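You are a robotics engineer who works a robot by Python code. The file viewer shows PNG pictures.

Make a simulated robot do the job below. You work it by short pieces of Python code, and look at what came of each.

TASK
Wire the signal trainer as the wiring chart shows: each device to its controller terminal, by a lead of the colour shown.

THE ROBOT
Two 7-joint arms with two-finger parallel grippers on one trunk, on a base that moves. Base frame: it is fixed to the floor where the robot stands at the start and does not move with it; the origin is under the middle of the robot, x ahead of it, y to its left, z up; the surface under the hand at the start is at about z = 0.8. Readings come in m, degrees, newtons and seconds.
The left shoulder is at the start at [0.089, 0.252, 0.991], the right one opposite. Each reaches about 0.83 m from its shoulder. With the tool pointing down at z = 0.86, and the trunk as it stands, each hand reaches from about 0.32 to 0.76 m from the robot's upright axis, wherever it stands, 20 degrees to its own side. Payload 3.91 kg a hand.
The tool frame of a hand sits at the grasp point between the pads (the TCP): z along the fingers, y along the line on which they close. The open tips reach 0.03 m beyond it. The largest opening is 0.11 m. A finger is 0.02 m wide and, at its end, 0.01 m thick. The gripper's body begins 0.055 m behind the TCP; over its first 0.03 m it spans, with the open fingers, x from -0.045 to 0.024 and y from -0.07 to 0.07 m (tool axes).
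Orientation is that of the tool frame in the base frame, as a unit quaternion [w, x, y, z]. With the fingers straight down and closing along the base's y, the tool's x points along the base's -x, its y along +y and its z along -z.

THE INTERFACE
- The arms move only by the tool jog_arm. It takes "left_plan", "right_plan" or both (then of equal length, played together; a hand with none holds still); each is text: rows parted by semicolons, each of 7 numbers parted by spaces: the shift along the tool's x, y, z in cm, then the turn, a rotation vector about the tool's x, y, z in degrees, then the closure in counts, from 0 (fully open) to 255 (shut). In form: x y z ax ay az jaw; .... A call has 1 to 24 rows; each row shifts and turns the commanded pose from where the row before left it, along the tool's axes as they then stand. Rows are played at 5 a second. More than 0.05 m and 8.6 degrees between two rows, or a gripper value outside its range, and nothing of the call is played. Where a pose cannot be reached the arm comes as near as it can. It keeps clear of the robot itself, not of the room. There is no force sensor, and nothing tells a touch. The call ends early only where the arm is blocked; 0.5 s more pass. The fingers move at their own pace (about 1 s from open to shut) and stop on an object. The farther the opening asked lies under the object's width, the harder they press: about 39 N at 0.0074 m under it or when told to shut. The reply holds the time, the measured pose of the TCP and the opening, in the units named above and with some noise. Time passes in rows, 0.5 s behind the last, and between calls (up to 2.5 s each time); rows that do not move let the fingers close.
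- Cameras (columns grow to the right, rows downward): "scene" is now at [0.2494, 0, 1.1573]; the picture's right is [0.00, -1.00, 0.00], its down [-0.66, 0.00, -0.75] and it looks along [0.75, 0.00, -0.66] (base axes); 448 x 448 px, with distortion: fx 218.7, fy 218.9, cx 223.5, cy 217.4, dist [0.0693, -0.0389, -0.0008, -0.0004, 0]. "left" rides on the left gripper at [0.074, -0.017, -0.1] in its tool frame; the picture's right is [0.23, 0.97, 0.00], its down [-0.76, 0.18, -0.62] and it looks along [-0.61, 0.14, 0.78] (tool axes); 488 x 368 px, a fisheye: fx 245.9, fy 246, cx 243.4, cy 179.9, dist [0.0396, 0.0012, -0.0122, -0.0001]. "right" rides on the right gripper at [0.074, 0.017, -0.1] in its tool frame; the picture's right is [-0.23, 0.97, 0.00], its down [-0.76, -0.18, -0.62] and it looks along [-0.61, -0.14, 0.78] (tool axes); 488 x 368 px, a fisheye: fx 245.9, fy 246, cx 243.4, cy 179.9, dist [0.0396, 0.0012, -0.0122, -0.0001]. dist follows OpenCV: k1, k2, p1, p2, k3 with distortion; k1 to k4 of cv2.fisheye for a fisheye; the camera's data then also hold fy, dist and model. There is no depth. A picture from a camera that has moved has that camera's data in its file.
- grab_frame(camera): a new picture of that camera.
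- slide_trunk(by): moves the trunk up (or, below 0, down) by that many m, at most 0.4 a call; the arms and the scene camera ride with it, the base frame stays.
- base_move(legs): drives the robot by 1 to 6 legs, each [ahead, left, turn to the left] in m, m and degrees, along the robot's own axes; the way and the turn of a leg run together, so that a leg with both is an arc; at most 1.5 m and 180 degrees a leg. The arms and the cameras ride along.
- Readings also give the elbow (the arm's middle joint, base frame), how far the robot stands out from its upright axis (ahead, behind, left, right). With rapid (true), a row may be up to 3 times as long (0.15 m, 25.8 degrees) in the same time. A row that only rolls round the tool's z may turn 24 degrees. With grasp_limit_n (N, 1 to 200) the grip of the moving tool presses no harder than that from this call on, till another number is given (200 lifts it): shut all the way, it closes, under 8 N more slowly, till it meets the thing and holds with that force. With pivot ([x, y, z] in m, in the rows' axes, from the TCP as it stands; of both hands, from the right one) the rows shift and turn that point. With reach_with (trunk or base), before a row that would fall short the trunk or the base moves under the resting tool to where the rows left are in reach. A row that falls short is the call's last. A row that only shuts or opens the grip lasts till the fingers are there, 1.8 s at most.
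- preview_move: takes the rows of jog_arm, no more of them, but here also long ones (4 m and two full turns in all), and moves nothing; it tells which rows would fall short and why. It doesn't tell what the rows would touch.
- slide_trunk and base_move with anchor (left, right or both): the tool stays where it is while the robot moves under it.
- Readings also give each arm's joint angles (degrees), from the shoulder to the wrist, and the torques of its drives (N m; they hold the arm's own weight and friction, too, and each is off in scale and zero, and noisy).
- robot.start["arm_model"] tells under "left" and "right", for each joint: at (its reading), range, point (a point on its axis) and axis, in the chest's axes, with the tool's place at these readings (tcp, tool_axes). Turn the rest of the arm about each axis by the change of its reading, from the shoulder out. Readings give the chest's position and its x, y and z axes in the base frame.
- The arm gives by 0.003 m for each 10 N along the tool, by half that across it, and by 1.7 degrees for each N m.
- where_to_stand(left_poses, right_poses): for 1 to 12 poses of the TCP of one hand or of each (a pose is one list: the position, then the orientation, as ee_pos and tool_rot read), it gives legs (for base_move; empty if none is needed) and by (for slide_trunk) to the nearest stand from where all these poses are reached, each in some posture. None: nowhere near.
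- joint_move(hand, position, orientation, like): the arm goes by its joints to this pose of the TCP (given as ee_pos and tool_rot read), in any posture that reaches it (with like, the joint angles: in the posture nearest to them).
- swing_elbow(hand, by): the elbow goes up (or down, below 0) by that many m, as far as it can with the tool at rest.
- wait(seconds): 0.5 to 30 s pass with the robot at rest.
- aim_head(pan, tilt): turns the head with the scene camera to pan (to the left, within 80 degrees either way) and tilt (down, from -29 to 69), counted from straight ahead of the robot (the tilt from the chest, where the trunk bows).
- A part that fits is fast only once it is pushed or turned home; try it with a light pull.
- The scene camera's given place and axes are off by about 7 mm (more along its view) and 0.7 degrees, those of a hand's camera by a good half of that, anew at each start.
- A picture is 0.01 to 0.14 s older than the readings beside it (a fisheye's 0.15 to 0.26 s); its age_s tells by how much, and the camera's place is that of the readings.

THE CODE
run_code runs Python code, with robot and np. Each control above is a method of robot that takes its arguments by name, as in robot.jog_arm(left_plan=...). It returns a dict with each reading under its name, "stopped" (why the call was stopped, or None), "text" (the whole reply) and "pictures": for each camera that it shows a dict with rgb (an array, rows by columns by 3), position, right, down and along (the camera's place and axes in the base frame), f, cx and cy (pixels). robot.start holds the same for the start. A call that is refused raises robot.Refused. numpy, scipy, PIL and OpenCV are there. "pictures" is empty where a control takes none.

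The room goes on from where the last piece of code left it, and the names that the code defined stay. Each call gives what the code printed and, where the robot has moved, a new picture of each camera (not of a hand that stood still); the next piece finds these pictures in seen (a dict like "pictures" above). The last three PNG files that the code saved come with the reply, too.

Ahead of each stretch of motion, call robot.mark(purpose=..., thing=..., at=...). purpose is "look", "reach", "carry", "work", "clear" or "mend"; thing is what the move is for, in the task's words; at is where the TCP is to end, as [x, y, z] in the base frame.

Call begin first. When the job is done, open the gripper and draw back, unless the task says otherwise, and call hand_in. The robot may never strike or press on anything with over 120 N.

Request:
begin()

```text
The code runs in /workdir/runs/start0.
t: 0.0
left_ee_pos: [0.4149, 0.1214, 1.107]
left_tool_rot: [0.0, -0.001, 1.0, 0.0]
left_opening: 0.1101
left_joint angles: [156.2, 28.4, -72.3, 97.8, 123.7, -115.2, 81.6]
left_joint torques: [12.96, 1.21, 4.95, -2.57, -0.02, -0.29, -0.01]
left_elbow: [0.3477, 0.3858, 1.1542]
right_ee_pos: [0.3701, -0.222, 1.1209]
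right_tool_rot: [0.0, 0.0, 1.0, 0.001]
right_opening: 0.1101
right_joint angles: [168.2, 46.7, -81.4, 107.7, -47.0, 115.2, -106.6]
right_joint torques: [10.71, -4.0, 5.24, -3.66, 0.07, -0.07, 0.01]
right_elbow: [0.273, -0.4739, 1.1601]
trunk travel left (down, up): [-0.25, 0.264]
robot x, y, heading: [-0.0023, 0.0001, 0.1]
stands out: [0.462, 0.321, 0.457, 0.543]
chest position: [0.0733, 0.0007, 1.0037]
chest axes: [[0.8068, 0.0, -0.5908], [0.0, 1.0, 0.0], [0.5908, 0.0, 0.8068]]
head pan, tilt: [0.0, 41.3]
at 0 s; pictures: scene, right, left
```

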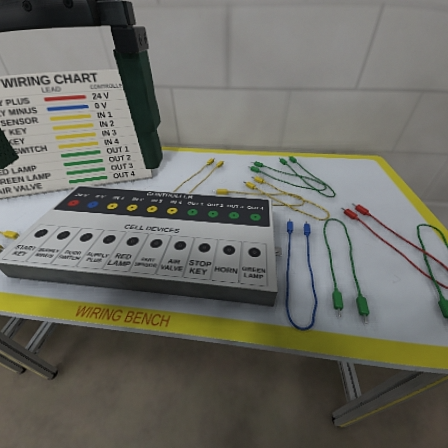

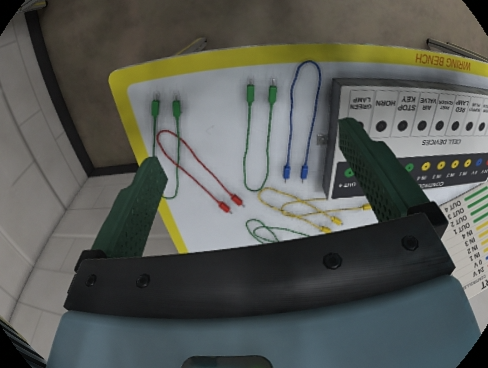

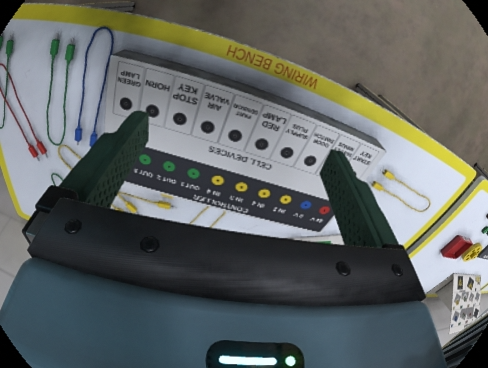

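```python
import numpy as np, cv2, json
from PIL import Image
S=robot.start
print(S.keys())
for k,v in S.items():
    if k not in('pictures','text'): print(k, v)
for c,p in S['pictures'].items():
    print(c,{k:(v if k!='rgb' else v.shape) for k,v in p.items()})
def save(p,name,scale=3,crop=None):
    im=p['rgb'] if isinstance(p,dict) else p
    if crop is not None: im=im[crop[1]:crop[3],crop[0]:crop[2]]
    im=cv2.resize(np.ascontiguousarray(im),None,fx=scale,fy=scale,interpolation=cv2.INTER_CUBIC)
    Image.fromarray(im).save(name)
for c in S['pictures']: save(S['pictures'][c],c+'.png')
print([m for m in dir(robot) if not m.startswith('_')])
```

```text
dict_keys(['stopped', 'text', 't', 'left_ee_pos', 'left_tool_rot', 'left_opening', 'left_joint angles', 'left_joint torques', 'left_elbow', 'right_ee_pos', 'right_tool_rot', 'right_opening', 'right_joint angles', 'right_joint torques', 'right_elbow', 'trunk travel left (down, up)', 'robot x, y, heading', 'stands out', 'chest position', 'chest axes', 'head pan, tilt', 'pictures', 'arm_model'])
stopped None
t 0.0
left_ee_pos [0.4149, 0.1214, 1.107]
left_tool_rot [0.0, -0.001, 1.0, 0.0]
left_opening 0.1101
left_joint angles [156.2, 28.4, -72.3, 97.8, 123.7, -115.2, 81.6]
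left_joint torques [12.96, 1.21, 4.95, -2.57, -0.02, -0.29, -0.01]
left_elbow [0.3477, 0.3858, 1.1542]
right_ee_pos [0.3701, -0.222, 1.1209]
right_tool_rot [0.0, 0.0, 1.0, 0.001]
right_opening 0.1101
right_joint angles [168.2, 46.7, -81.4, 107.7, -47.0, 115.2, -106.6]
right_joint torques [10.71, -4.0, 5.24, -3.66, 0.07, -0.07, 0.01]
right_elbow [0.273, -0.4739, 1.1601]
trunk travel left (down, up) [-0.25, 0.264]
robot x, y, heading [-0.0023, 0.0001, 0.1]
stands out [0.462, 0.321, 0.457, 0.543]
chest position [0.0733, 0.0007, 1.0037]
chest axes [[0.8068, 0.0, -0.5908], [0.0, 1.0, 0.0], [0.5908, 0.0, 0.8068]]
head pan, tilt [0.0, 41.3]
arm_model {'left': {'at': [156.23, 28.37, -72.27, 97.79, 123.71, -115.17, 81.56], 'range': [[-66.0, 170.0], [-23.0, 147.0], [-147.0, 147.0], [2.0, 144.0], [-164.0, 164.0], [-115.0, 115.0], [-172.0, 172.0]], 'point': [[0.02, 0.182, 0.0], [0.02, 0.252, 0.0], [0.0554, 0.2994, 0.0804], [0.1351, 0.385, 0.2841], [0.1312, 0.3078, 0.3518], [0.1012, 0.1208, 0.4401], [0.1337, 0.1208, 0.3958]], 'axis': [[0.0, -1.0, 0.0], [-0.9152, 0.0, 0.403], [-0.3546, -0.4752, -0.8053], [0.93, -0.268, -0.2514], [0.1435, 0.8948, -0.4228], [-0.7976, -0.1484, -0.5847], [-0.5913, 0.0007, 0.8064]], 'slides': [False, False, False, False, False, False, False], 'tcp': [0.2135, 0.1207, 0.2869], 'tool_axes': [[-0.8064, -0.0016, -0.5913], [-0.0008, 1.0, -0.0015], [0.5913, -0.0007, -0.8064]]}, 'right': {'at': [168.2, 46.67, -81.36, 107.66, -47.03, 115.16, -106.65], 'range': [[-66.0, 170.0], [-23.0, 147.0], [-147.0, 147.0], [2.0, 144.0], [-164.0, 164.0], [-115.0, 115.0], [-172.0, 172.0]], 'point': [[0.02, -0.182, 0.0], [0.02, -0.252, 0.0], [0.034, -0.3246, 0.0671], [0.0667, -0.4737, 0.2456], [0.0665, -0.4031, 0.3203], [0.0576, -0.222, 0.4239], [0.0901, -0.222, 0.3796]], 'axis': [[0.0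, -1.0, 0.0], [0.9789, 0.0, -0.2044], [0.1403, -0.7274, 0.6717], [-0.9901, -0.1031, 0.0951], [-0.0426, 0.8671, 0.4963], [-0.7726, 0.2864, -0.5666], [0.5914, 0.0003, -0.8064]], 'slides': [False, False, False, False, False, False, False], 'tcp': [0.17, -0.2219, 0.2707], 'tool_axes': [[-0.8064, -0.0001, -0.5914], [-0.0003, 1.0, 0.0001], [0.5914, 0.0003, -0.8064]]}}
scene {'position': array([0.2494, 0.    , 1.1573]), 'right': array([ 0., -1.,  0.]), 'down': array([-0.6603,  0.    , -0.751 ]), 'along': array([ 0.751 ,  0.    , -0.6603]), 'f': 218.7, 'cx': 223.5, 'cy': 217.4, 'fy': 218.9, 'dist': array([ 0.0693, -0.0389, -0.0008, -0.0004,  0.    ]), 'model': 'radial', 'age_s': 0.033, 'rgb': (448, 448, 3)}
right {'position': array([ 0.2968, -0.2038,  1.2218]), 'right': array([2.279e-01, 9.737e-01, 7.000e-04]), 'down': array([ 0.7607, -0.1784,  0.624 ]), 'along': array([ 0.6078, -0.1417, -0.7814]), 'f': 245.9, 'cx': 243.4, 'cy': 179.9, 'fy': 246.0, 'dist': array([ 0.0396,  0.0012, -0.0122, -0.0001]), 'model': 'fisheye', 'age_s': 0.249, 'rgb': (368, 488, 3)}
left {'position': array([0.3393, 0.105 , 1.2104]), 'right': array([-2.299e-01,  9.732e-01, -7.000e-04]), 'down': array([0.7611, 0.1802, 0.6231]), 'along': array([ 0.6065,  0.1428, -0.7822]), 'f': 245.9, 'cx': 243.4, 'cy': 179.9, 'fy': 246.0, 'dist': array([ 0.0396,  0.0012, -0.0122, -0.0001]), 'model': 'fisheye', 'age_s': 0.24, 'rgb': (368, 488, 3)}
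['Refused', 'start']
at 0 s; pictures: scene.png, right.png, left.png
```

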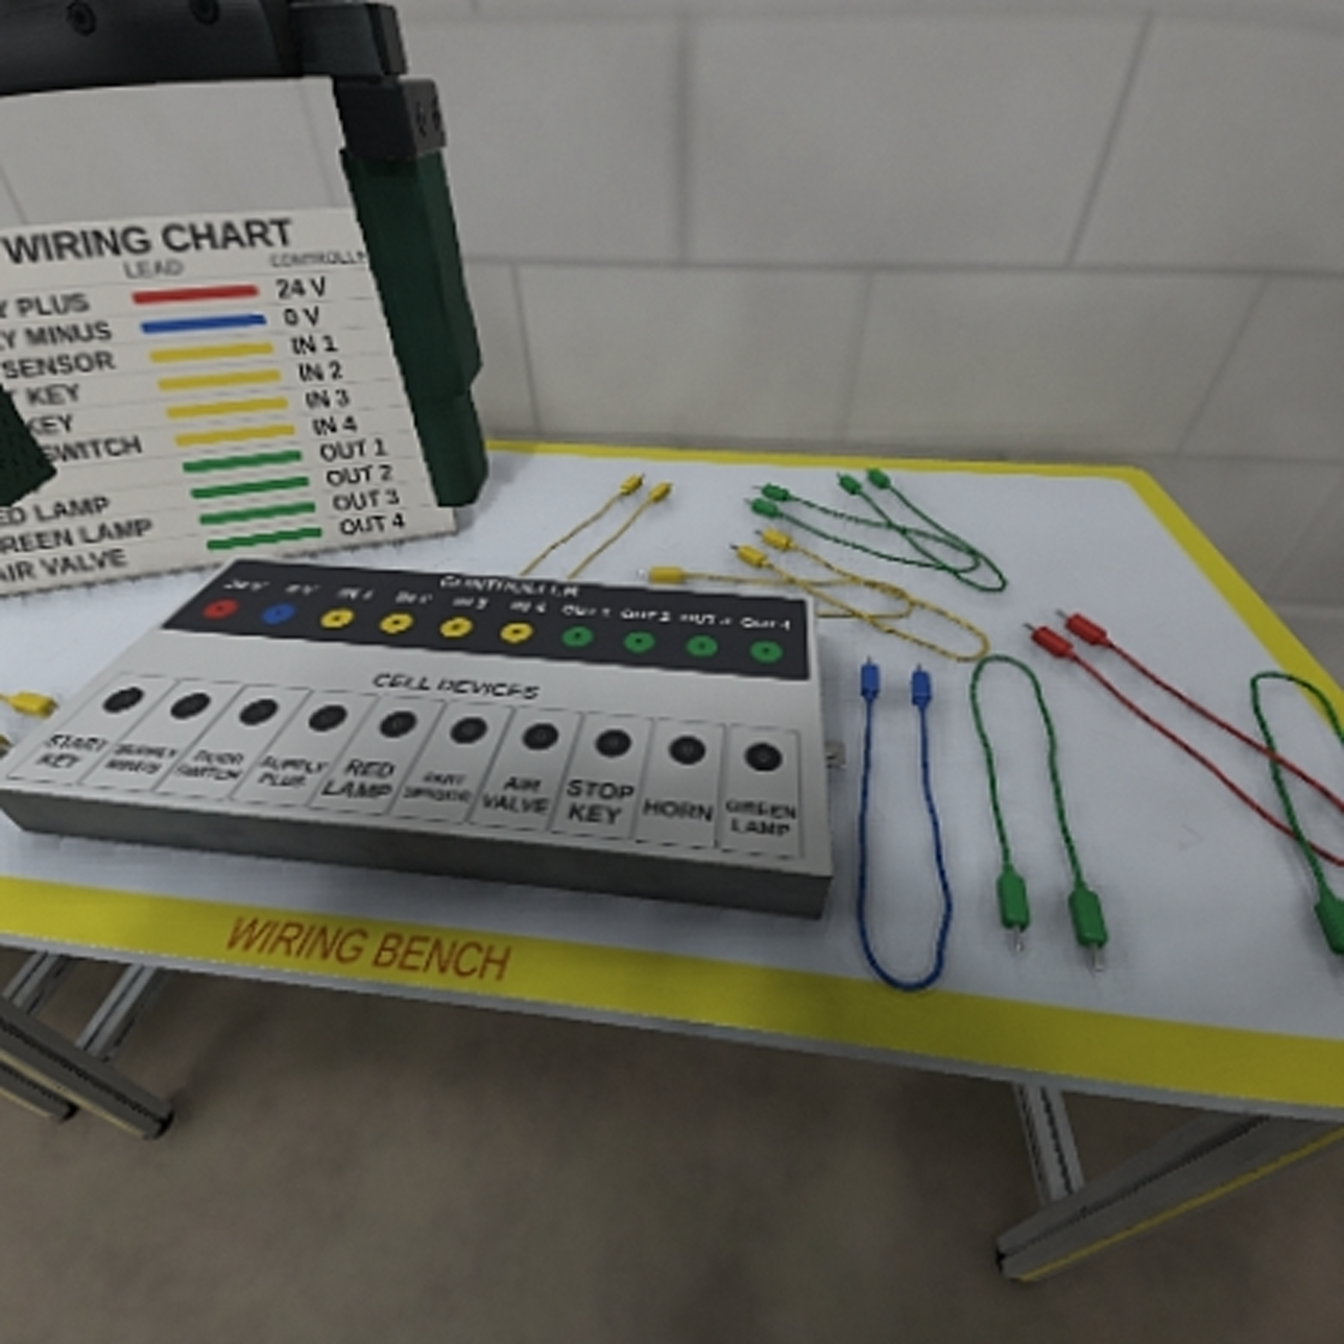

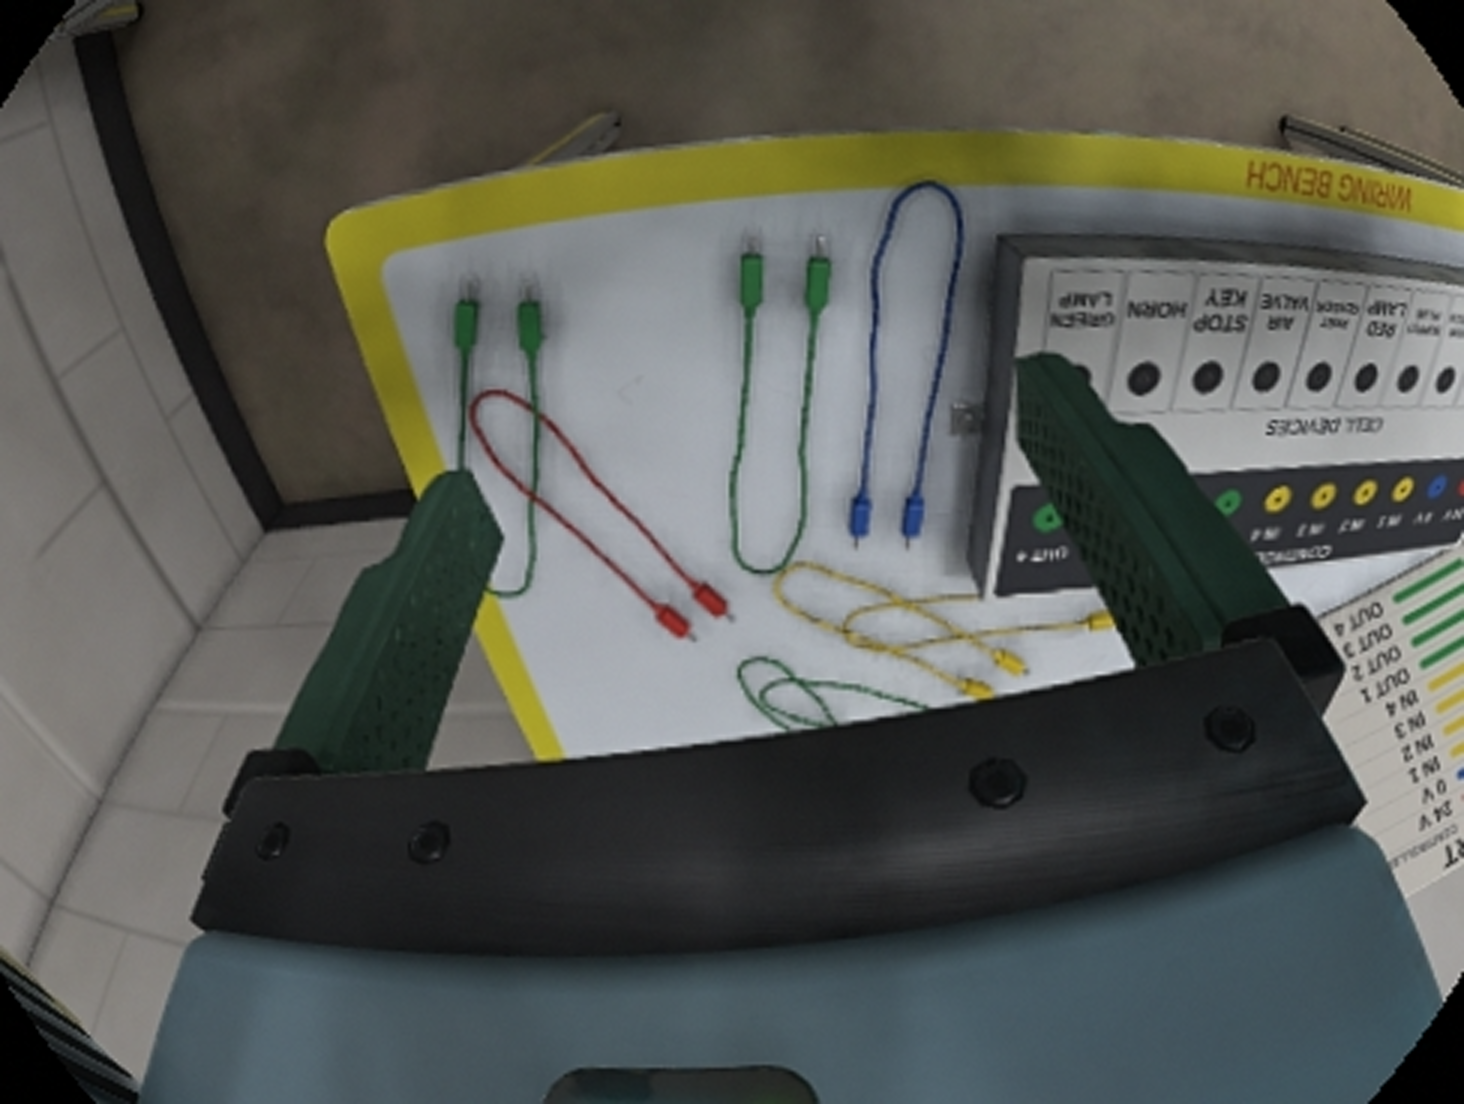

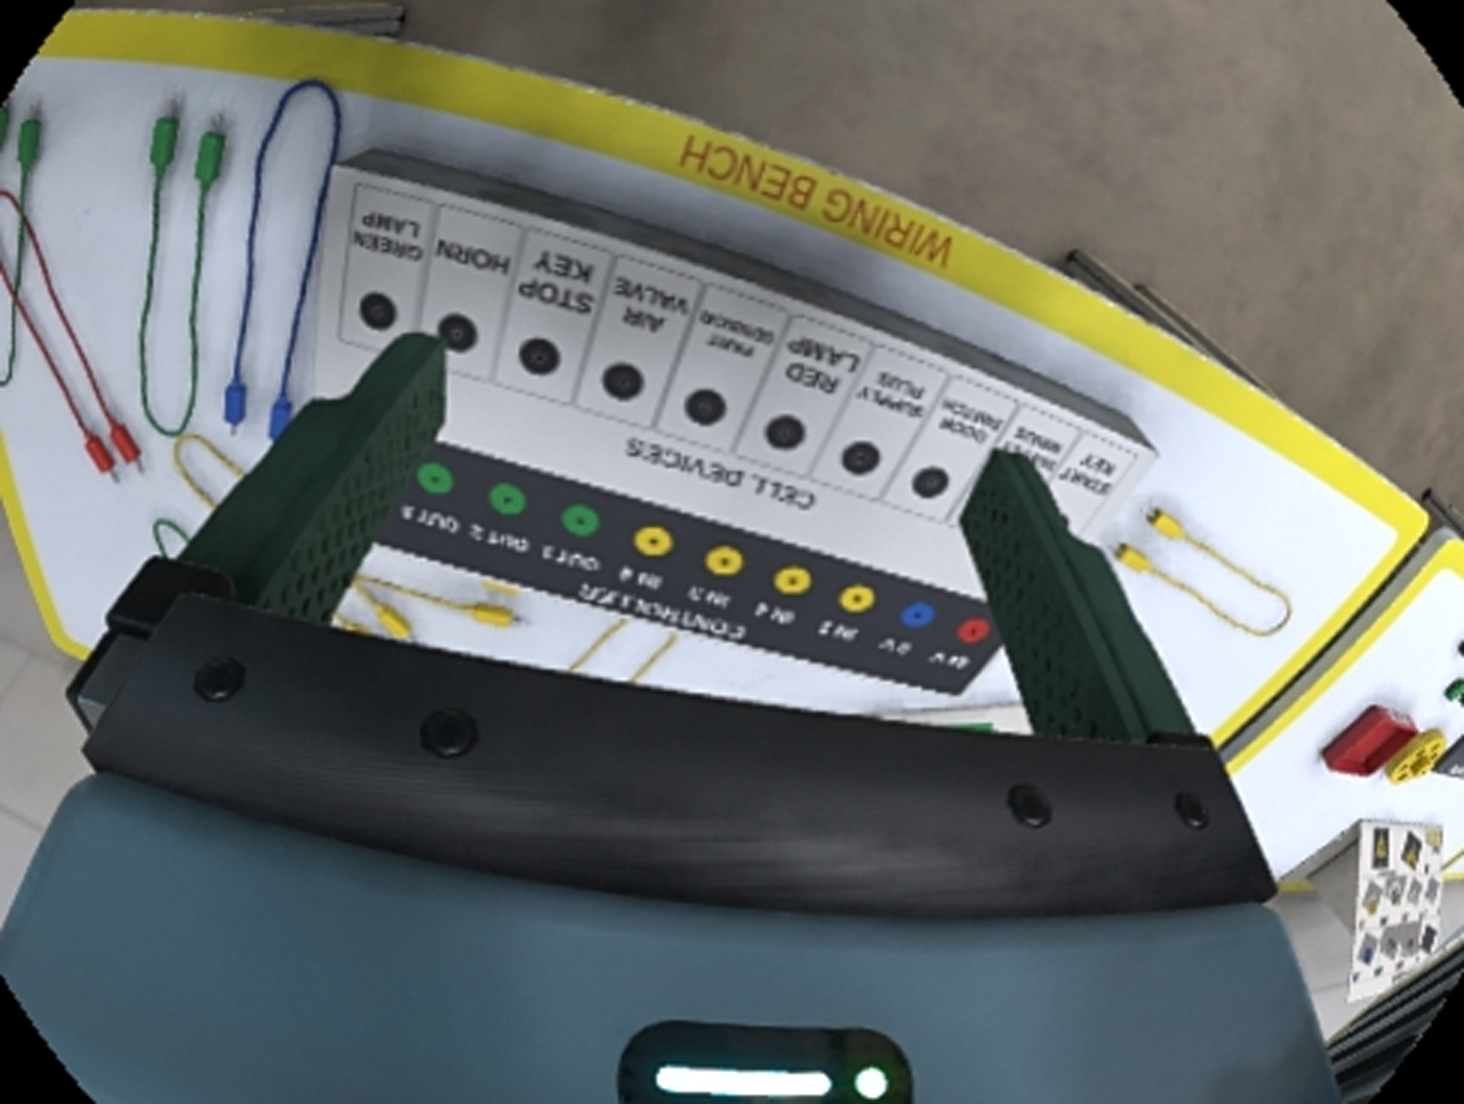

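```python
import time, datetime
from scipy.spatial.transform import Rotation as Rot
from scipy.optimize import least_squares
np.set_printoptions(precision=4,suppress=True,linewidth=160)
def Kof(p): return np.array([[p['f'],0,p['cx']],[0,p['fy'],p['cy']],[0,0,1.]])
def Rof(p):
    R=np.stack([p['right'],p['down'],p['along']],1); u,s,vt=np.linalg.svd(R); return u@vt
def proj(p,X):
    X=np.atleast_2d(X).astype(float); c=(X-p['position'])@Rof(p)
    d=p['dist']
    if p['model']=='fisheye':
        r=np.hypot(c[:,0],c[:,1])+1e-12; th=np.arctan2(r,c[:,2]); t2=th*th
        td=th*(1+d[0]*t2+d[1]*t2**2+d[2]*t2**3+d[3]*t2**4)
        x=c[:,0]/r*td; y=c[:,1]/r*td
    else:
        a=c[:,0]/c[:,2]; b=c[:,1]/c[:,2]; r2=a*a+b*b; k=1+d[0]*r2+d[1]*r2**2+d[4]*r2**3
        x=a*k+2*d[2]*a*b+d[3]*(r2+2*a*a); y=b*k+d[2]*(r2+2*b*b)+2*d[3]*a*b
    return np.stack([p['f']*x+p['cx'],p['fy']*y+p['cy']],1)
def ray(p,uv):
    uv=np.atleast_2d(uv).astype(float); d=p['dist']
    x=(uv[:,0]-p['cx'])/p['f']; y=(uv[:,1]-p['cy'])/p['fy']
    if p['model']=='fisheye':
        td=np.hypot(x,y)+1e-12; th=td.copy()
        for _ in range(30):
            t2=th*th; th=td/(1+d[0]*t2+d[1]*t2**2+d[2]*t2**3+d[3]*t2**4)
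        c=np.stack([x/td*np.sin(th),y/td*np.sin(th),np.cos(th)],1)
    else:
        a,b=x.copy(),y.copy()
        for _ in range(50):
            r2=a*a+b*b; k=1+d[0]*r2+d[1]*r2**2+d[4]*r2**3
            a,b=(x-2*d[2]*a*b-d[3]*(r2+2*a*a))/k,(y-d[2]*(r2+2*b*b)-2*d[3]*a*b)/k
        c=np.stack([a,b,np.ones_like(a)],1); c/=np.linalg.norm(c,axis=1)[:,None]
    return c@Rof(p).T
def onz(p,uv,z):
    r=ray(p,uv); t=(z-p['position'][2])/r[:,2]; return p['position']+r*t[:,None]
def tri(obs):
    A=np.zeros((3,3));b=np.zeros(3)
    for p,uv in obs:
        r=ray(p,uv)[0]; M=np.eye(3)-np.outer(r,r); A+=M; b+=M@p['position']
    X=np.linalg.solve(A,b); return X,[np.round(proj(p,X)[0]-uv,1) for p,uv in obs]
P0=S['pictures']; sc,rc,lc=P0['scene'],P0['right'],P0['left']
f3=lambda u,v:(np.array([u,v])+0.5)/3-0.5
pts={'D9':[(sc,f3(763,757)),(lc,f3(377,311))],
'D8':[(sc,f3(687,750)),(lc,f3(457,332)),(rc,f3(1143,379))],
'D7':[(sc,f3(612,743)),(lc,f3(539,356)),(rc,f3(1207,377))],
'D4':[(sc,f3(398,724)),(lc,f3(785,432)),(rc,f3(1365,378))],
'D2':[(sc,f3(258,712)),(lc,f3(930,482)),(rc,f3(1444,379))],
'C0':[(sc,f3(219,609)),(lc,f3(973,630))],
'C2':[(sc,f3(337,618)),(lc,f3(856,598)),(rc,f3(1402,490))],
'C5':[(sc,f3(516,632)),(lc,f3(652,541)),(rc,f3(1277,499))],
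'C6':[(sc,f3(577,636)),(lc,f3(580,520)),(rc,f3(1228,502))],
'g1':[(sc,f3(1013,897)),(lc,f3(210,155)),(rc,f3(819,280))],
'g2':[(sc,f3(1087,915)),(lc,f3(164,140)),(rc,f3(751,278))],
'b2':[(sc,f3(920,686)),(lc,f3(235,403)),(rc,f3(861,517))],
'r1':[(sc,f3(1050,640)),(lc,f3(122,441)),(rc,f3(709,600))],
'y':[(sc,f3(665,575)),(lc,f3(492,614)),(rc,f3(1099,621))],
}
for k,o in pts.items(): print(k,*tri(o))
save(rc,'a.png',8,(140,50,330,190)); save(lc,'b.png',8,(0,10,170,170))
```

```text
D9 [ 0.5115 -0.0565  0.842 ] [array([ 0.1, -0.1]), array([ 0.1, -0.1])]
D8 [ 0.5124 -0.0062  0.8538] [array([-1.7, -2.4]), array([-0.9,  0.6]), array([-1.6, -2.8])]
D7 [0.5184 0.0399 0.8535] [array([-1.9, -2.4]), array([-1. ,  0.5]), array([-1.7, -2.6])]
D4 [0.537  0.1788 0.8517] [array([-3.6, -2.6]), array([-2.1,  0.7]), array([-2.1, -2.9])]
D2 [0.5498 0.273  0.8497] [array([-4.6, -2.6]), array([-2.3,  0.6]), array([-2.1, -2.5])]
C0 [0.6966 0.3842 0.8106] [array([-1.6,  0.8]), array([-1.5,  0.7])]
C2 [0.6509 0.2616 0.8481] [array([-3.5, -2.8]), array([-1.7,  0.4]), array([-2.1, -2.6])]
C5 [0.6308 0.1205 0.8505] [array([-2.3, -2.6]), array([-1.1,  0.1]), array([-1.9, -2.4])]
C6 [0.6232 0.0741 0.8522] [array([-2.2, -2.3]), array([-1.1,  0. ]), array([-1.8, -2.3])]
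g1 [ 0.4378 -0.1861  0.8145] [array([-1. , -0.6]), array([-0.6,  0.7]), array([-0.5, -1.2])]
g2 [ 0.4293 -0.2236  0.8122] [array([-0.5, -0.6]), array([-0.2,  0.6]), array([-0.4, -1.1])]
b2 [ 0.6117 -0.1861  0.8099] [array([-1. , -1.4]), array([-0.4,  0.5]), array([-1., -2.])]
r1 [ 0.666  -0.3083  0.8082] [array([ 0.1, -1. ]), array([0.1, 0.7]), array([-0.4, -1.7])]
y [0.778  0.009  0.7991] [array([-1. , -1.6]), array([-0.5,  0.5]), array([-1.1, -2.1])]
at 0 s; pictures: a.png, b.png
```

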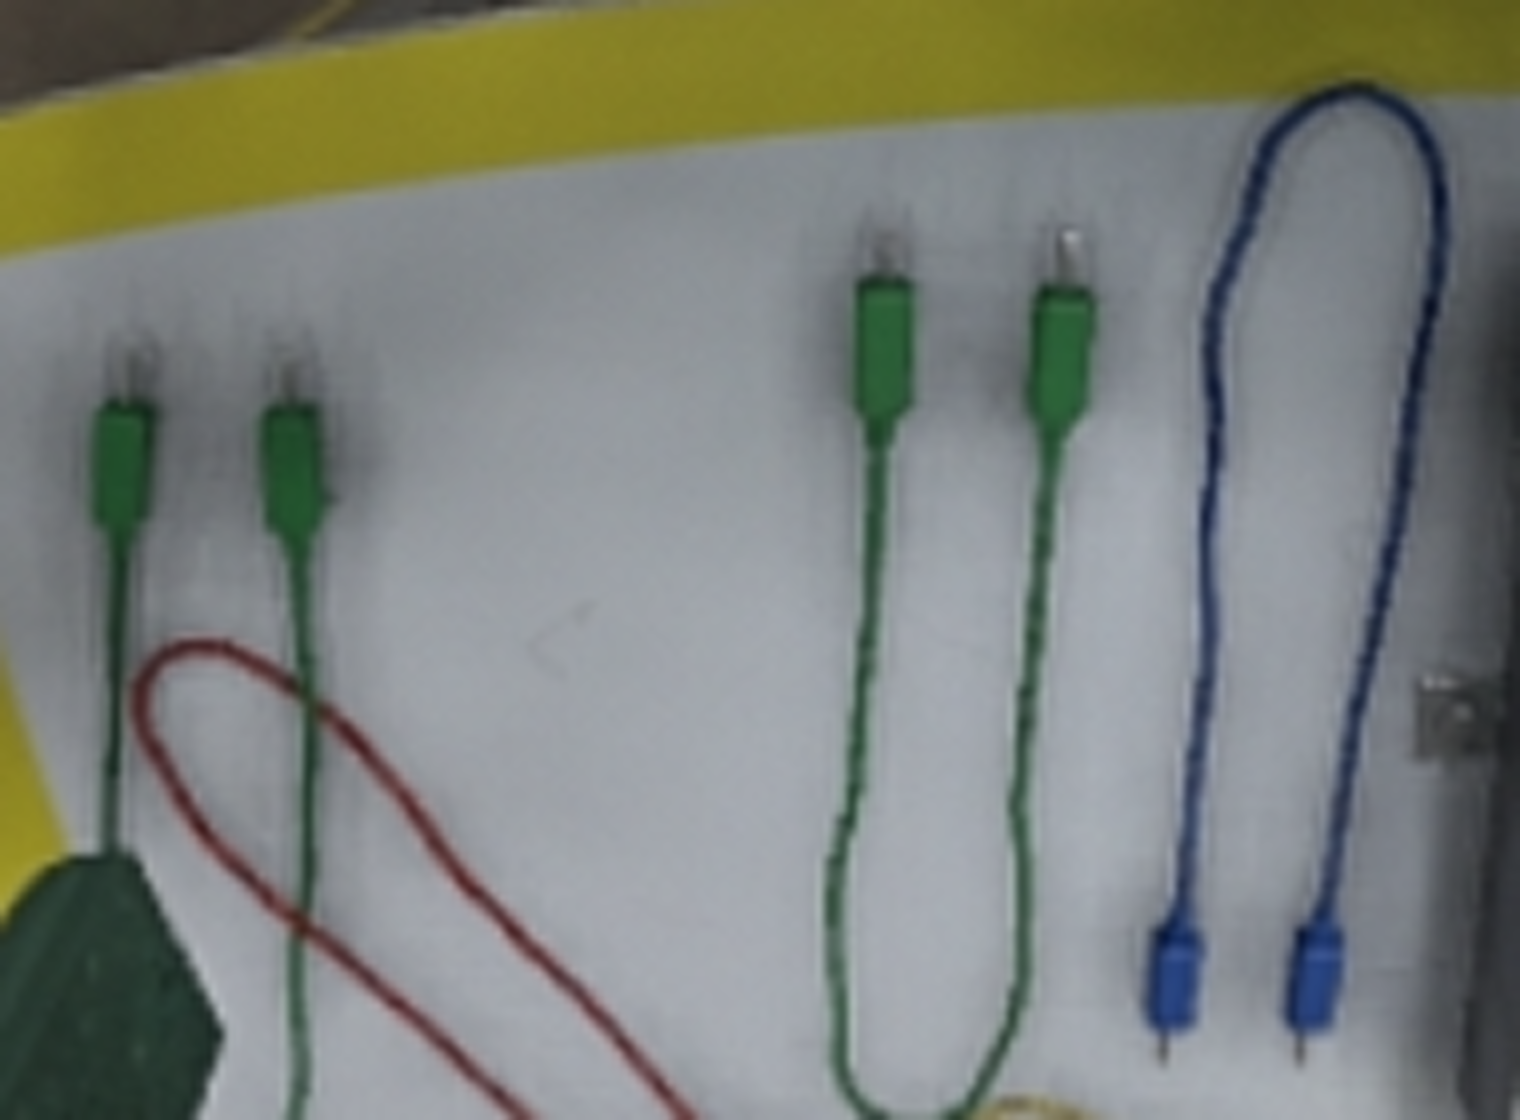

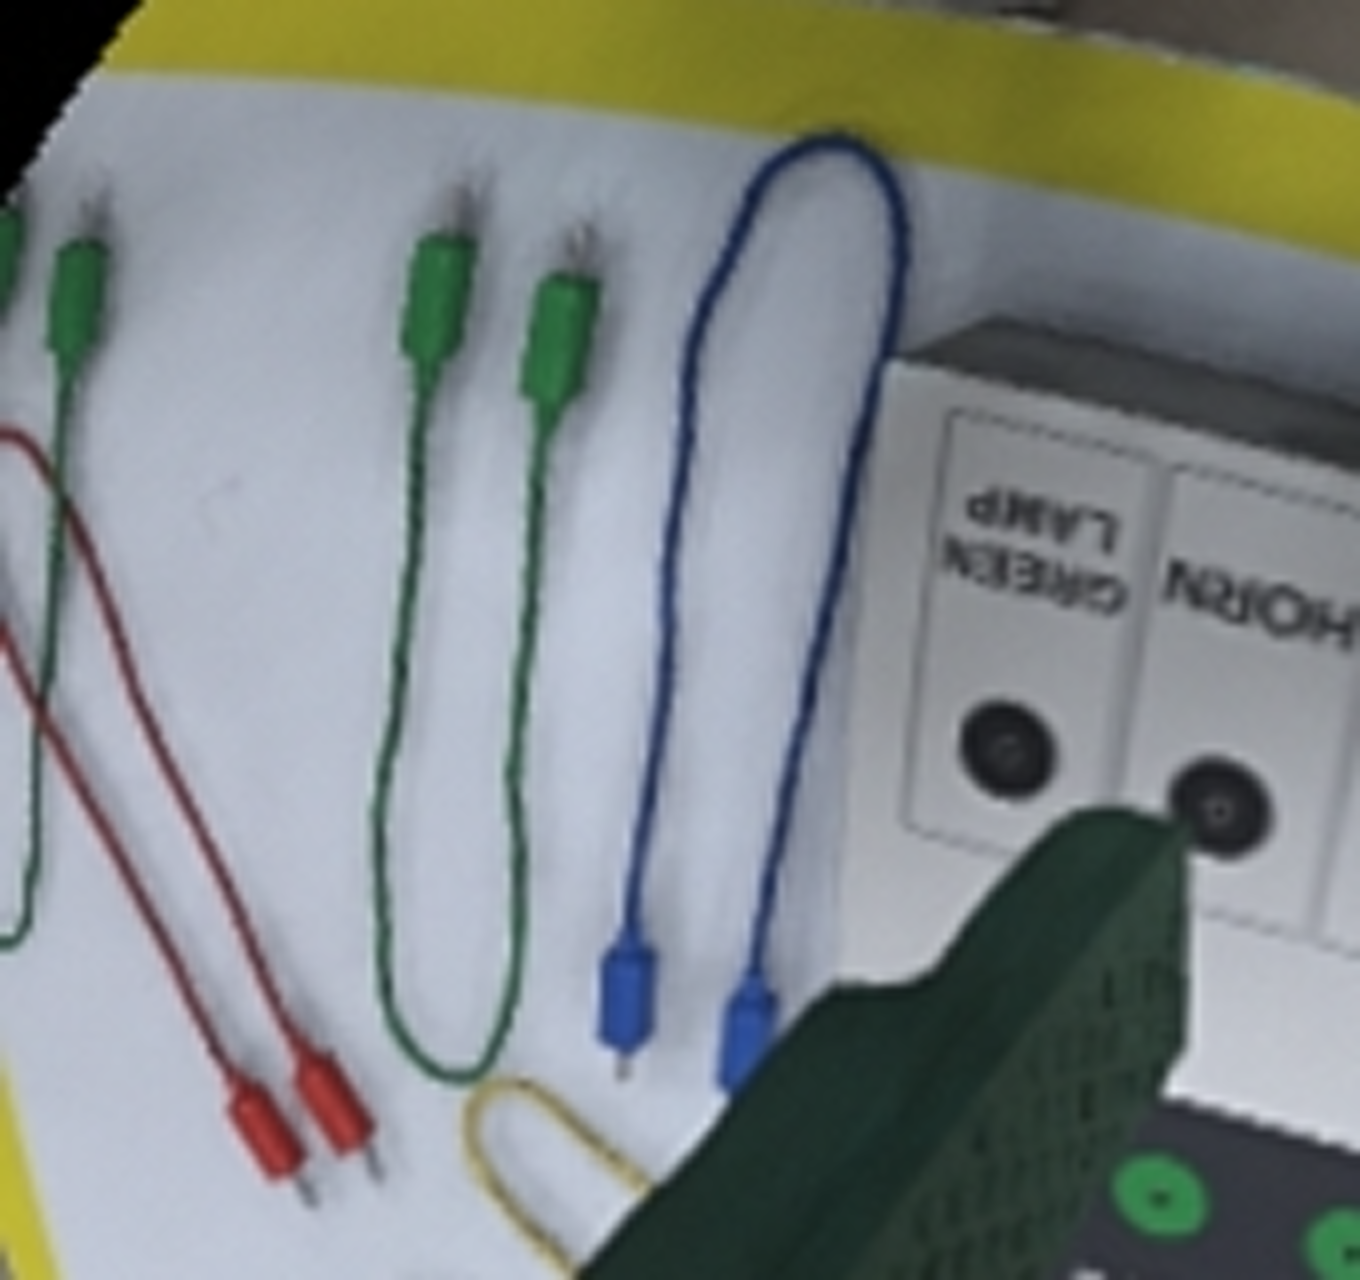

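```python
def grab(cam,n=6):
    ims=[];ps=[]
    for i in range(n):
        r=robot.grab_frame(camera=cam); p=r['pictures'][cam]; ims.append(p['rgb'].astype(np.float32)); ps.append(p)
    p=dict(ps[-1]); p['rgbf']=np.mean(ims,0); p['rgb']=np.clip(p['rgbf']+.5,0,255).astype(np.uint8)
    for k in('position','right','down','along'): p[k]=np.mean([q[k] for q in ps],0)
    p['cam']=cam; p['r']={k:v for k,v in r.items() if k not in('pictures','text')}
    return p,ps,r
a,ps,r=grab('left',4)
print(r['text']); print([ (q['position'],q['along']) for q in ps]); print(np.std([q['rgb'].astype(float) for q in ps],0).mean())
L0=a; R0=grab('right',4)[0]; S0=grab('scene',4)[0]
robot.mark(purpose='look',thing='wiring chart',at=list(S['left_ee_pos']))
r=robot.aim_head(pan=25,tilt=41)
print(r['text'])
S1=grab('scene',4)[0]
save(S1,'a.png',3)
```

```text
taken
[(array([0.3393, 0.105 , 1.2104]), array([ 0.6065,  0.1428, -0.7822])), (array([0.3393, 0.105 , 1.2104]), array([ 0.6065,  0.1428, -0.7822])), (array([0.3393, 0.105 , 1.2104]), array([ 0.6065,  0.1428, -0.7822])), (array([0.3393, 0.105 , 1.2104]), array([ 0.6065,  0.1428, -0.7822]))]
1.1884080360371716
t: 1.3
left_ee_pos: [0.4149, 0.1214, 1.107]
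left_tool_rot: [0.0, -0.001, 1.0, 0.0]
left_opening: 0.1101
left_joint angles: [156.2, 28.4, -72.3, 97.8, 123.7, -115.2, 81.6]
left_joint torques: [13.29, 1.52, 4.63, -2.89, -0.04, -0.26, -0.03]
left_elbow: [0.3477, 0.3858, 1.1542]
right_ee_pos: [0.3701, -0.2221, 1.1209]
right_tool_rot: [0.0, 0.0, 1.0, 0.001]
right_opening: 0.1101
right_joint angles: [168.2, 46.7, -81.4, 107.7, -47.0, 115.2, -106.7]
right_joint torques: [10.77, -4.08, 5.22, -3.68, 0.08, -0.08, 0.0]
right_elbow: [0.273, -0.4739, 1.1601]
trunk travel left (down, up): [-0.25, 0.264]
robot x, y, heading: [-0.0023, 0.0001, 0.1]
stands out: [0.462, 0.321, 0.457, 0.543]
chest position: [0.0733, 0.0007, 1.0037]
chest axes: [[0.8068, 0.0, -0.5908], [0.0, 1.0, 0.0], [0.5908, 0.0, 0.8068]]
head pan, tilt: [25.0, 41.0]
at 1 s; pictures: scene, a.png
```

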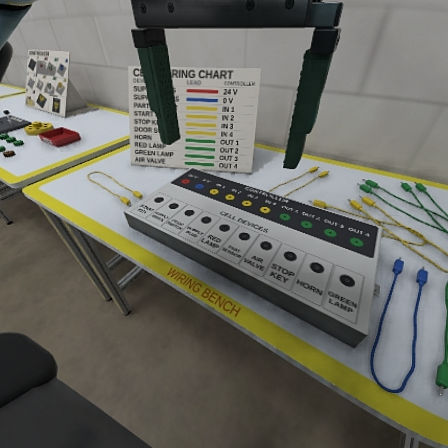

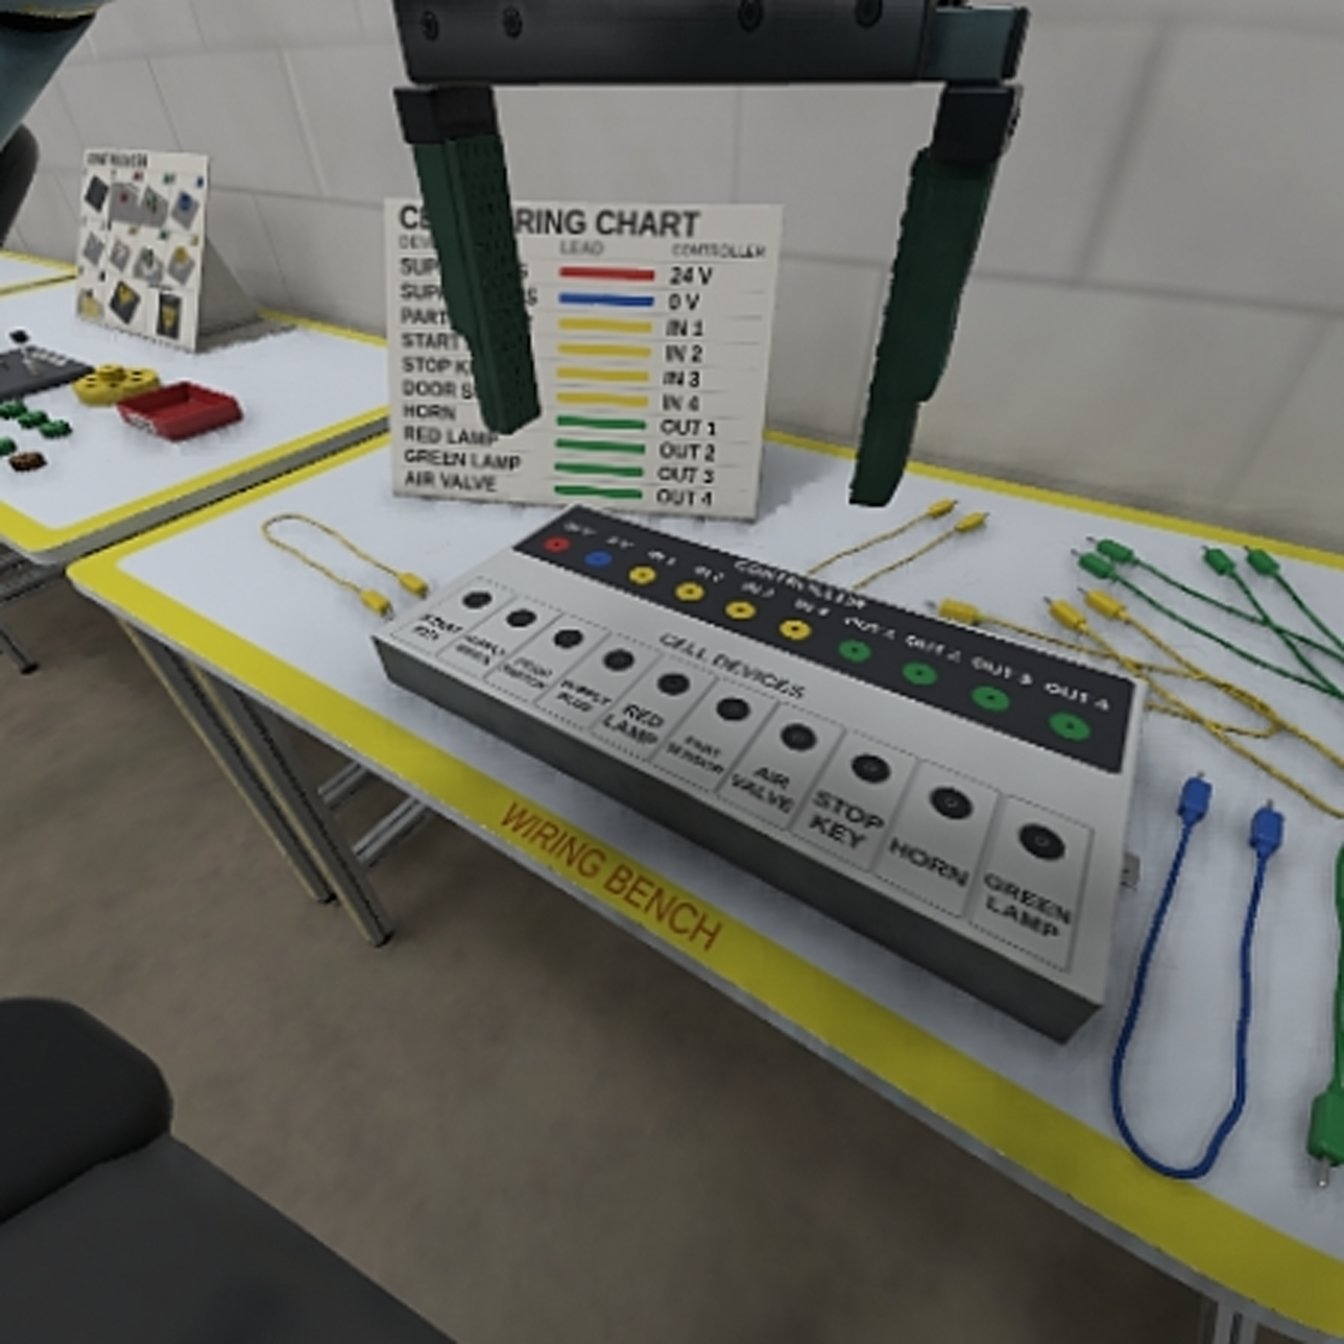

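```python
from scipy import ndimage as ndi
CAL={'scene':np.zeros(6),'left':np.zeros(6),'right':np.zeros(6)}
def fix(p,cal=None):
    c=(CAL if cal is None else cal)[p['cam']]; R=Rof(p); q=dict(p)
    q['position']=p['position']+R@c[:3]; R2=R@Rot.from_rotvec(c[3:]).as_matrix()
    q['right'],q['down'],q['along']=R2.T; return q
# panel: x,y,z of D0, yaw, pitch, row gap, row offset
PAN=np.array([0.563,0.367,0.851,np.radians(-7.8),0.048,0.1,0.0])
def sock(name,P=None):
    P=PAN if P is None else P
    ex=np.array([np.cos(P[3]),np.sin(P[3]),0]); ey=np.array([-np.sin(P[3]),np.cos(P[3]),0])
    i=int(name[1:]); X=P[:3]-ey*P[4]*i
    if name[0]=='C': X=X+ex*P[5]+ey*P[6]
    return X
NAMES=[r+str(i) for r in 'DC' for i in range(10)]
def ortho(p,x0,x1,y0,y1,z,res):
    xs=np.arange(x1,x0,-res); ys=np.arange(y1,y0,-res)
    Y,X=np.meshgrid(ys,xs); W=np.stack([X.ravel(),Y.ravel(),np.full(X.size,z)],1)
    uv=proj(p,W).astype(np.float32); bad=((W-p['position'])@p['along'])/np.linalg.norm(W-p['position'],axis=1)<(0.5 if p['model']!='fisheye' else 0.25); uv[bad]=-100
    im=cv2.remap(p.get('rgbf',p['rgb'].astype(np.float32)),uv[:,0].reshape(X.shape),uv[:,1].reshape(X.shape),cv2.INTER_CUBIC)
    return im,xs,ys
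def det_sock(p,name,rad=0.0115,search=0.012,X=None):
    X=sock(name) if X is None else X; res=0.0004; h=search+0.017
    im,xs,ys=ortho(p,X[0]-h,X[0]+h,X[1]-h,X[1]+h,X[2],res)
    g=(255-im.mean(2)) if name[0]=='D' else im.max(2)-im.min(2)+0.3*im.max(2)
    n=int(0.016/res); yy,xx=np.mgrid[-n:n+1,-n:n+1]*res; rr=np.hypot(xx,yy)
    T=np.clip((rad-rr)/0.002+.5,0,1).astype(np.float32); M=((rr<0.016)&(rr>0.004)).astype(np.float32)
    c=cv2.matchTemplate(g.astype(np.float32),T,cv2.TM_CCOEFF_NORMED,mask=M); c=np.nan_to_num(c,nan=-1,posinf=-1,neginf=-1)
    i,j=np.unravel_index(c.argmax(),c.shape)
    if not(0<i<c.shape[0]-1 and 0<j<c.shape[1]-1): return None,0,None
    di=.5*(c[i-1,j]-c[i+1,j])/(c[i-1,j]-2*c[i,j]+c[i+1,j]); dj=.5*(c[i,j-1]-c[i,j+1])/(c[i,j-1]-2*c[i,j]+c[i,j+1])
    W=np.array([xs[0]-(i+n+di)*res,ys[0]-(j+n+dj)*res,X[2]])
    return proj(p,W)[0],c[i,j],W
for rad in(0.009,0.01,0.011,0.012,0.013): print(rad,[round(float(det_sock(L0,n,rad)[1]),3) for n in('D4','D5','C4','C5')])
OBS=[]
def addobs(p,thr=0.9,names=NAMES,search=0.012,verbose=True):
    q=fix(p); out=[]
    for n in names:
        u0=proj(q,sock(n))[0]; H,Wd=p['rgb'].shape[:2]
        if not(8<u0[0]<Wd-8 and 8<u0[1]<H-8): continue
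        uv,s,W=det_sock(q,n,RAD,search)
        if s>thr: out.append((p,n,uv))
        if verbose and uv is not None and s>0.7: print(p['cam'],n,round(float(s),3),np.round((W-sock(n))[:2]*1000,1),end=' | ')
    if verbose: print()
    return out
RAD=0.011
for p in(S0,S1,L0,R0): OBS+=addobs(p,0.88,search=0.016)
```

```text
0.009 [0.819, 0.813, 0.843, 0.847]
0.01 [0.932, 0.93, 0.926, 0.93]
0.011 [0.981, 0.985, 0.962, 0.965]
0.012 [0.947, 0.951, 0.941, 0.942]
0.013 [0.837, 0.833, 0.863, 0.859]
scene D1 0.977 [ -8.9 -14.8] | scene D2 0.979 [ -7.8 -11.8] | scene D3 0.982 [-6.7 -8.8] | scene D4 0.983 [-5.7 -6.1] | scene D5 0.984 [-4.6 -3.3] | scene D6 0.983 [-3.5 -0.7] | scene D7 0.982 [-2.5  1.8] | scene D8 0.985 [-1.4  4.1] | scene D9 0.981 [-0.3  6.3] | scene C1 0.924 [-13.  -13.4] | scene C2 0.944 [-11.7 -10.5] | scene C3 0.95 [-10.4  -7.4] | scene C4 0.953 [-9.  -4.7] | scene C5 0.954 [-8.1 -2. ] | scene C6 0.954 [-6.5  0.6] | scene C7 0.953 [-5.8  3.1] | scene C8 0.954 [-4.   5.5] | scene C9 0.953 [-3.3  7.8] | 
scene D0 0.962 [ -8.3 -14.2] | scene D1 0.97 [ -6.8 -11.1] | scene D2 0.967 [-5.8 -8.5] | scene D3 0.973 [-4.6 -5.6] | scene D4 0.976 [-3.6 -3.2] | scene D5 0.977 [-2.4 -0.7] | scene D6 0.98 [-1.2  1.6] | scene D7 0.981 [-0.3  3.7] | scene D8 0.982 [0.8 5.9] | scene D9 0.984 [1.8 7.8] | scene C0 0.919 [-11.2 -12.3] | scene C1 0.928 [-9.5 -9.2] | scene C2 0.935 [-8.5 -6.6] | scene C3 0.942 [-7.  -3.9] | scene C4 0.95 [-6.1 -1.6] | scene C5 0.955 [-4.9  0.7] | scene C6 0.95 [-3.9  3. ] | scene C7 0.955 [-2.6  5.2] | scene C8 0.961 [-1.2  7.4] | scene C9 0.961 [-0.1  9.1] | 
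left D2 0.982 [-2.9  4.4] | left D3 0.981 [-2.2  4.9] | left D4 0.981 [-1.5  5.2] | left D5 0.985 [-0.5  5.8] | left D6 0.981 [0.3 6.4] | left D7 0.984 [1.2 7. ] | left D8 0.866 [1.9 8. ] | left D9 0.985 [3.  8.5] | left C0 0.94 [-4.1  5.2] | left C1 0.944 [-3.4  5.4] | left C2 0.957 [-2.3  5.7] | left C3 0.959 [-1.7  6.3] | left C4 0.962 [-1.   6.7] | left C5 0.965 [-0.1  7.3] | left C6 0.964 [0.7 8.1] | left C7 0.967 [1.5 8.8] | left C8 0.966 [2.3 9.6] | 
right D2 0.964 [ 7.3 11.7] | right D3 0.965 [ 7.6 11.9] | right D4 0.975 [ 7.9 12. ] | right D5 0.979 [ 8.1 12.1] | right D6 0.978 [ 8.4 12.2] | right D7 0.977 [ 8.8 12.5] | right D8 0.977 [ 9.2 12.8] | right C1 0.913 [ 7.9 11.8] | right C2 0.93 [ 8.3 11.9] | right C3 0.933 [ 8.8 12. ] | right C4 0.938 [ 9.  12.1] | right C5 0.945 [ 9.  12.3] | right C6 0.912 [ 8.7 13.4] | right C9 0.881 [11.3 11.9] |
at 1 s; pictures: none, as the robot has not moved
```

```python
OBS=[o for o in OBS if not(o[0] is R0 and o[1] in('C6','C9'))]
def fitall(OBS,extra=None,sig=0.15):
    global PAN
    cams=['scene','left','right']
    pri={'scene':np.array([.004,.004,.007]+[np.radians(.6)]*3),'left':np.array([.0025,.0025,.004]+[np.radians(.35)]*3)}; pri['right']=pri['left']
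    grp={}
    for p,n,uv in OBS: grp.setdefault(id(p),[p,[],[]]); grp[id(p)][1].append(n); grp[id(p)][2].append(uv)
    def res(v):
        P=v[:7]; cal={c:v[7+6*i:13+6*i] for i,c in enumerate(cams)}; r=[]
        for p,ns,uvs in grp.values():
            r.append(((proj(fix(p,cal),np.array([sock(n,P) for n in ns]))-np.array(uvs))/sig).ravel())
        for c in cams: r.append(cal[c]/pri[c])
        r.append([P[6]/0.002])
        if extra: r.append(extra(P,cal))
        return np.concatenate(r)
    v0=np.concatenate([PAN]+[CAL[c] for c in cams]); s=least_squares(res,v0,x_scale=1e-3,loss='soft_l1',f_scale=2)
    PAN=s.x[:7]
    for i,c in enumerate(cams): CAL[c]=s.x[7+6*i:13+6*i]
    sd=np.sqrt(np.diag(np.linalg.inv(s.jac.T@s.jac)))
    print('PAN',PAN,np.degrees(PAN[3]),'sd',sd[:7]*1000)
    for i,c in enumerate(cams): print(c,CAL[c][:3]*1000,np.degrees(CAL[c][3:]),'sd',sd[7+6*i:10+6*i]*1000,np.degrees(sd[10+6*i:13+6*i]))
    print('rms px',[round(float(np.sqrt(np.mean((proj(fix(p),np.array([sock(n) for n in ns]))-np.array(uvs))**2))),2) for p,ns,uvs in grp.values()])
fitall(OBS)
for k,o in pts.items():
    m={id(sc):S0,id(lc):L0,id(rc):R0}
    print(k,*tri([(fix(m[id(p)]),uv) for p,uv in o]))
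def topview(p,name,z=0.806,box=(0.3,1.1,-0.65,0.8),res=0.001,grid=0.1,marks=()):
    im,xs,ys=ortho(fix(p),*box,z,res); im=np.clip(im,0,255).astype(np.uint8).copy()
    for x in np.arange(np.ceil(box[0]/grid)*grid,box[1],grid):
        for y in np.arange(np.ceil(box[2]/grid)*grid,box[3],grid):
            cv2.drawMarker(im,(int(round((ys[0]-y)/res)),int(round((xs[0]-x)/res))),(255,0,255),cv2.MARKER_CROSS,7,1)
        cv2.putText(im,'%.2f'%x,(2,int((xs[0]-x)/res)+4),0,0.45,(255,0,255),1)
    for y in np.arange(np.ceil(box[2]/grid)*grid,box[3],grid): cv2.putText(im,'%.2f'%y,(int((ys[0]-y)/res)-18,12),0,0.45,(255,0,255),1)
    for m in marks: cv2.circle(im,(int(round((ys[0]-m[1])/res)),int(round((xs[0]-m[0])/res))),3,(0,255,255),1)
    Image.fromarray(im).save(name); return im
topview(S0,'a.png');topview(S1,'b.png');topview(R0,'c.png')
```

```text
PAN [ 0.5586  0.3647  0.8558 -0.123   0.0466  0.099   0.0001] -7.04638925227597 sd [4.1025 4.0889 4.7792 3.9117 0.4637 1.0212 0.1226]
scene [-0.5073 -6.2931 -9.4433] [ 0.098  -0.4965  0.2176] sd [0.6762 1.918  2.0829] [0.0824 0.1764 0.1486]
left [0.6239 0.6386 2.0356] [-0.1483 -0.3565  0.0357] sd [1.3637 1.9028 2.5757] [0.1457 0.1785 0.1786]
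right [-0.9945 -3.1516  0.7516] [-0.1492  0.0747 -0.3498] sd [1.7639 2.0125 2.6355] [0.1597 0.1819 0.1881]
rms px [0.04, 0.04, 0.05, 0.04]
D9 [ 0.5076 -0.0518  0.855 ] [array([ 0.1, -0.1]), array([ 0.1, -0.1])]
D8 [ 0.5131 -0.0053  0.8552] [array([-0. , -0.1]), array([-0. ,  0.2]), array([-0. , -0.3])]
D7 [0.5188 0.0411 0.8551] [array([ 0.2, -0. ]), array([0.2, 0. ]), array([ 0.1, -0. ])]
D4 [0.5362 0.1799 0.8549] [array([ 0., -0.]), array([-0.1,  0.2]), array([-0. , -0.2])]
D2 [0.5477 0.2729 0.8544] [array([0.2, 0.1]), array([ 0.1, -0. ]), array([0.1, 0.1])]
C0 [0.6557 0.3522 0.8565] [array([ 0.1, -0.1]), array([ 0.1, -0.1])]
C2 [0.646  0.2599 0.8553] [array([ 0.2, -0.1]), array([0.1, 0.1]), array([ 0. , -0.2])]
C5 [0.6283 0.121  0.8557] [array([ 0.2, -0.1]), array([ 0.2, -0.1]), array([0., 0.])]
C6 [0.6214 0.0749 0.8568] [array([-0. ,  0.1]), array([-0. , -0.1]), array([0. , 0.2])]
g1 [ 0.4386 -0.1868  0.815 ] [array([-0.4,  0.9]), array([-0.6,  0.2]), array([0.2, 0.5])]
g2 [ 0.4299 -0.2242  0.8132] [array([-0.1,  0.8]), array([-0.4,  0.2]), array([0.2, 0.4])]
b2 [ 0.611  -0.185   0.8138] [array([-0. ,  0.3]), array([-0.2,  0.3]), array([ 0.1, -0.1])]
r1 [ 0.6636 -0.3056  0.814 ] [array([0.9, 0.4]), array([0.2, 0.7]), array([ 0.4, -0.2])]
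y [0.773  0.0102 0.8063] [array([0.6, 0.2]), array([0.3, 0.5]), array([ 0.3, -0.2])]
at 1 s; pictures: a.png, b.png, c.png
```

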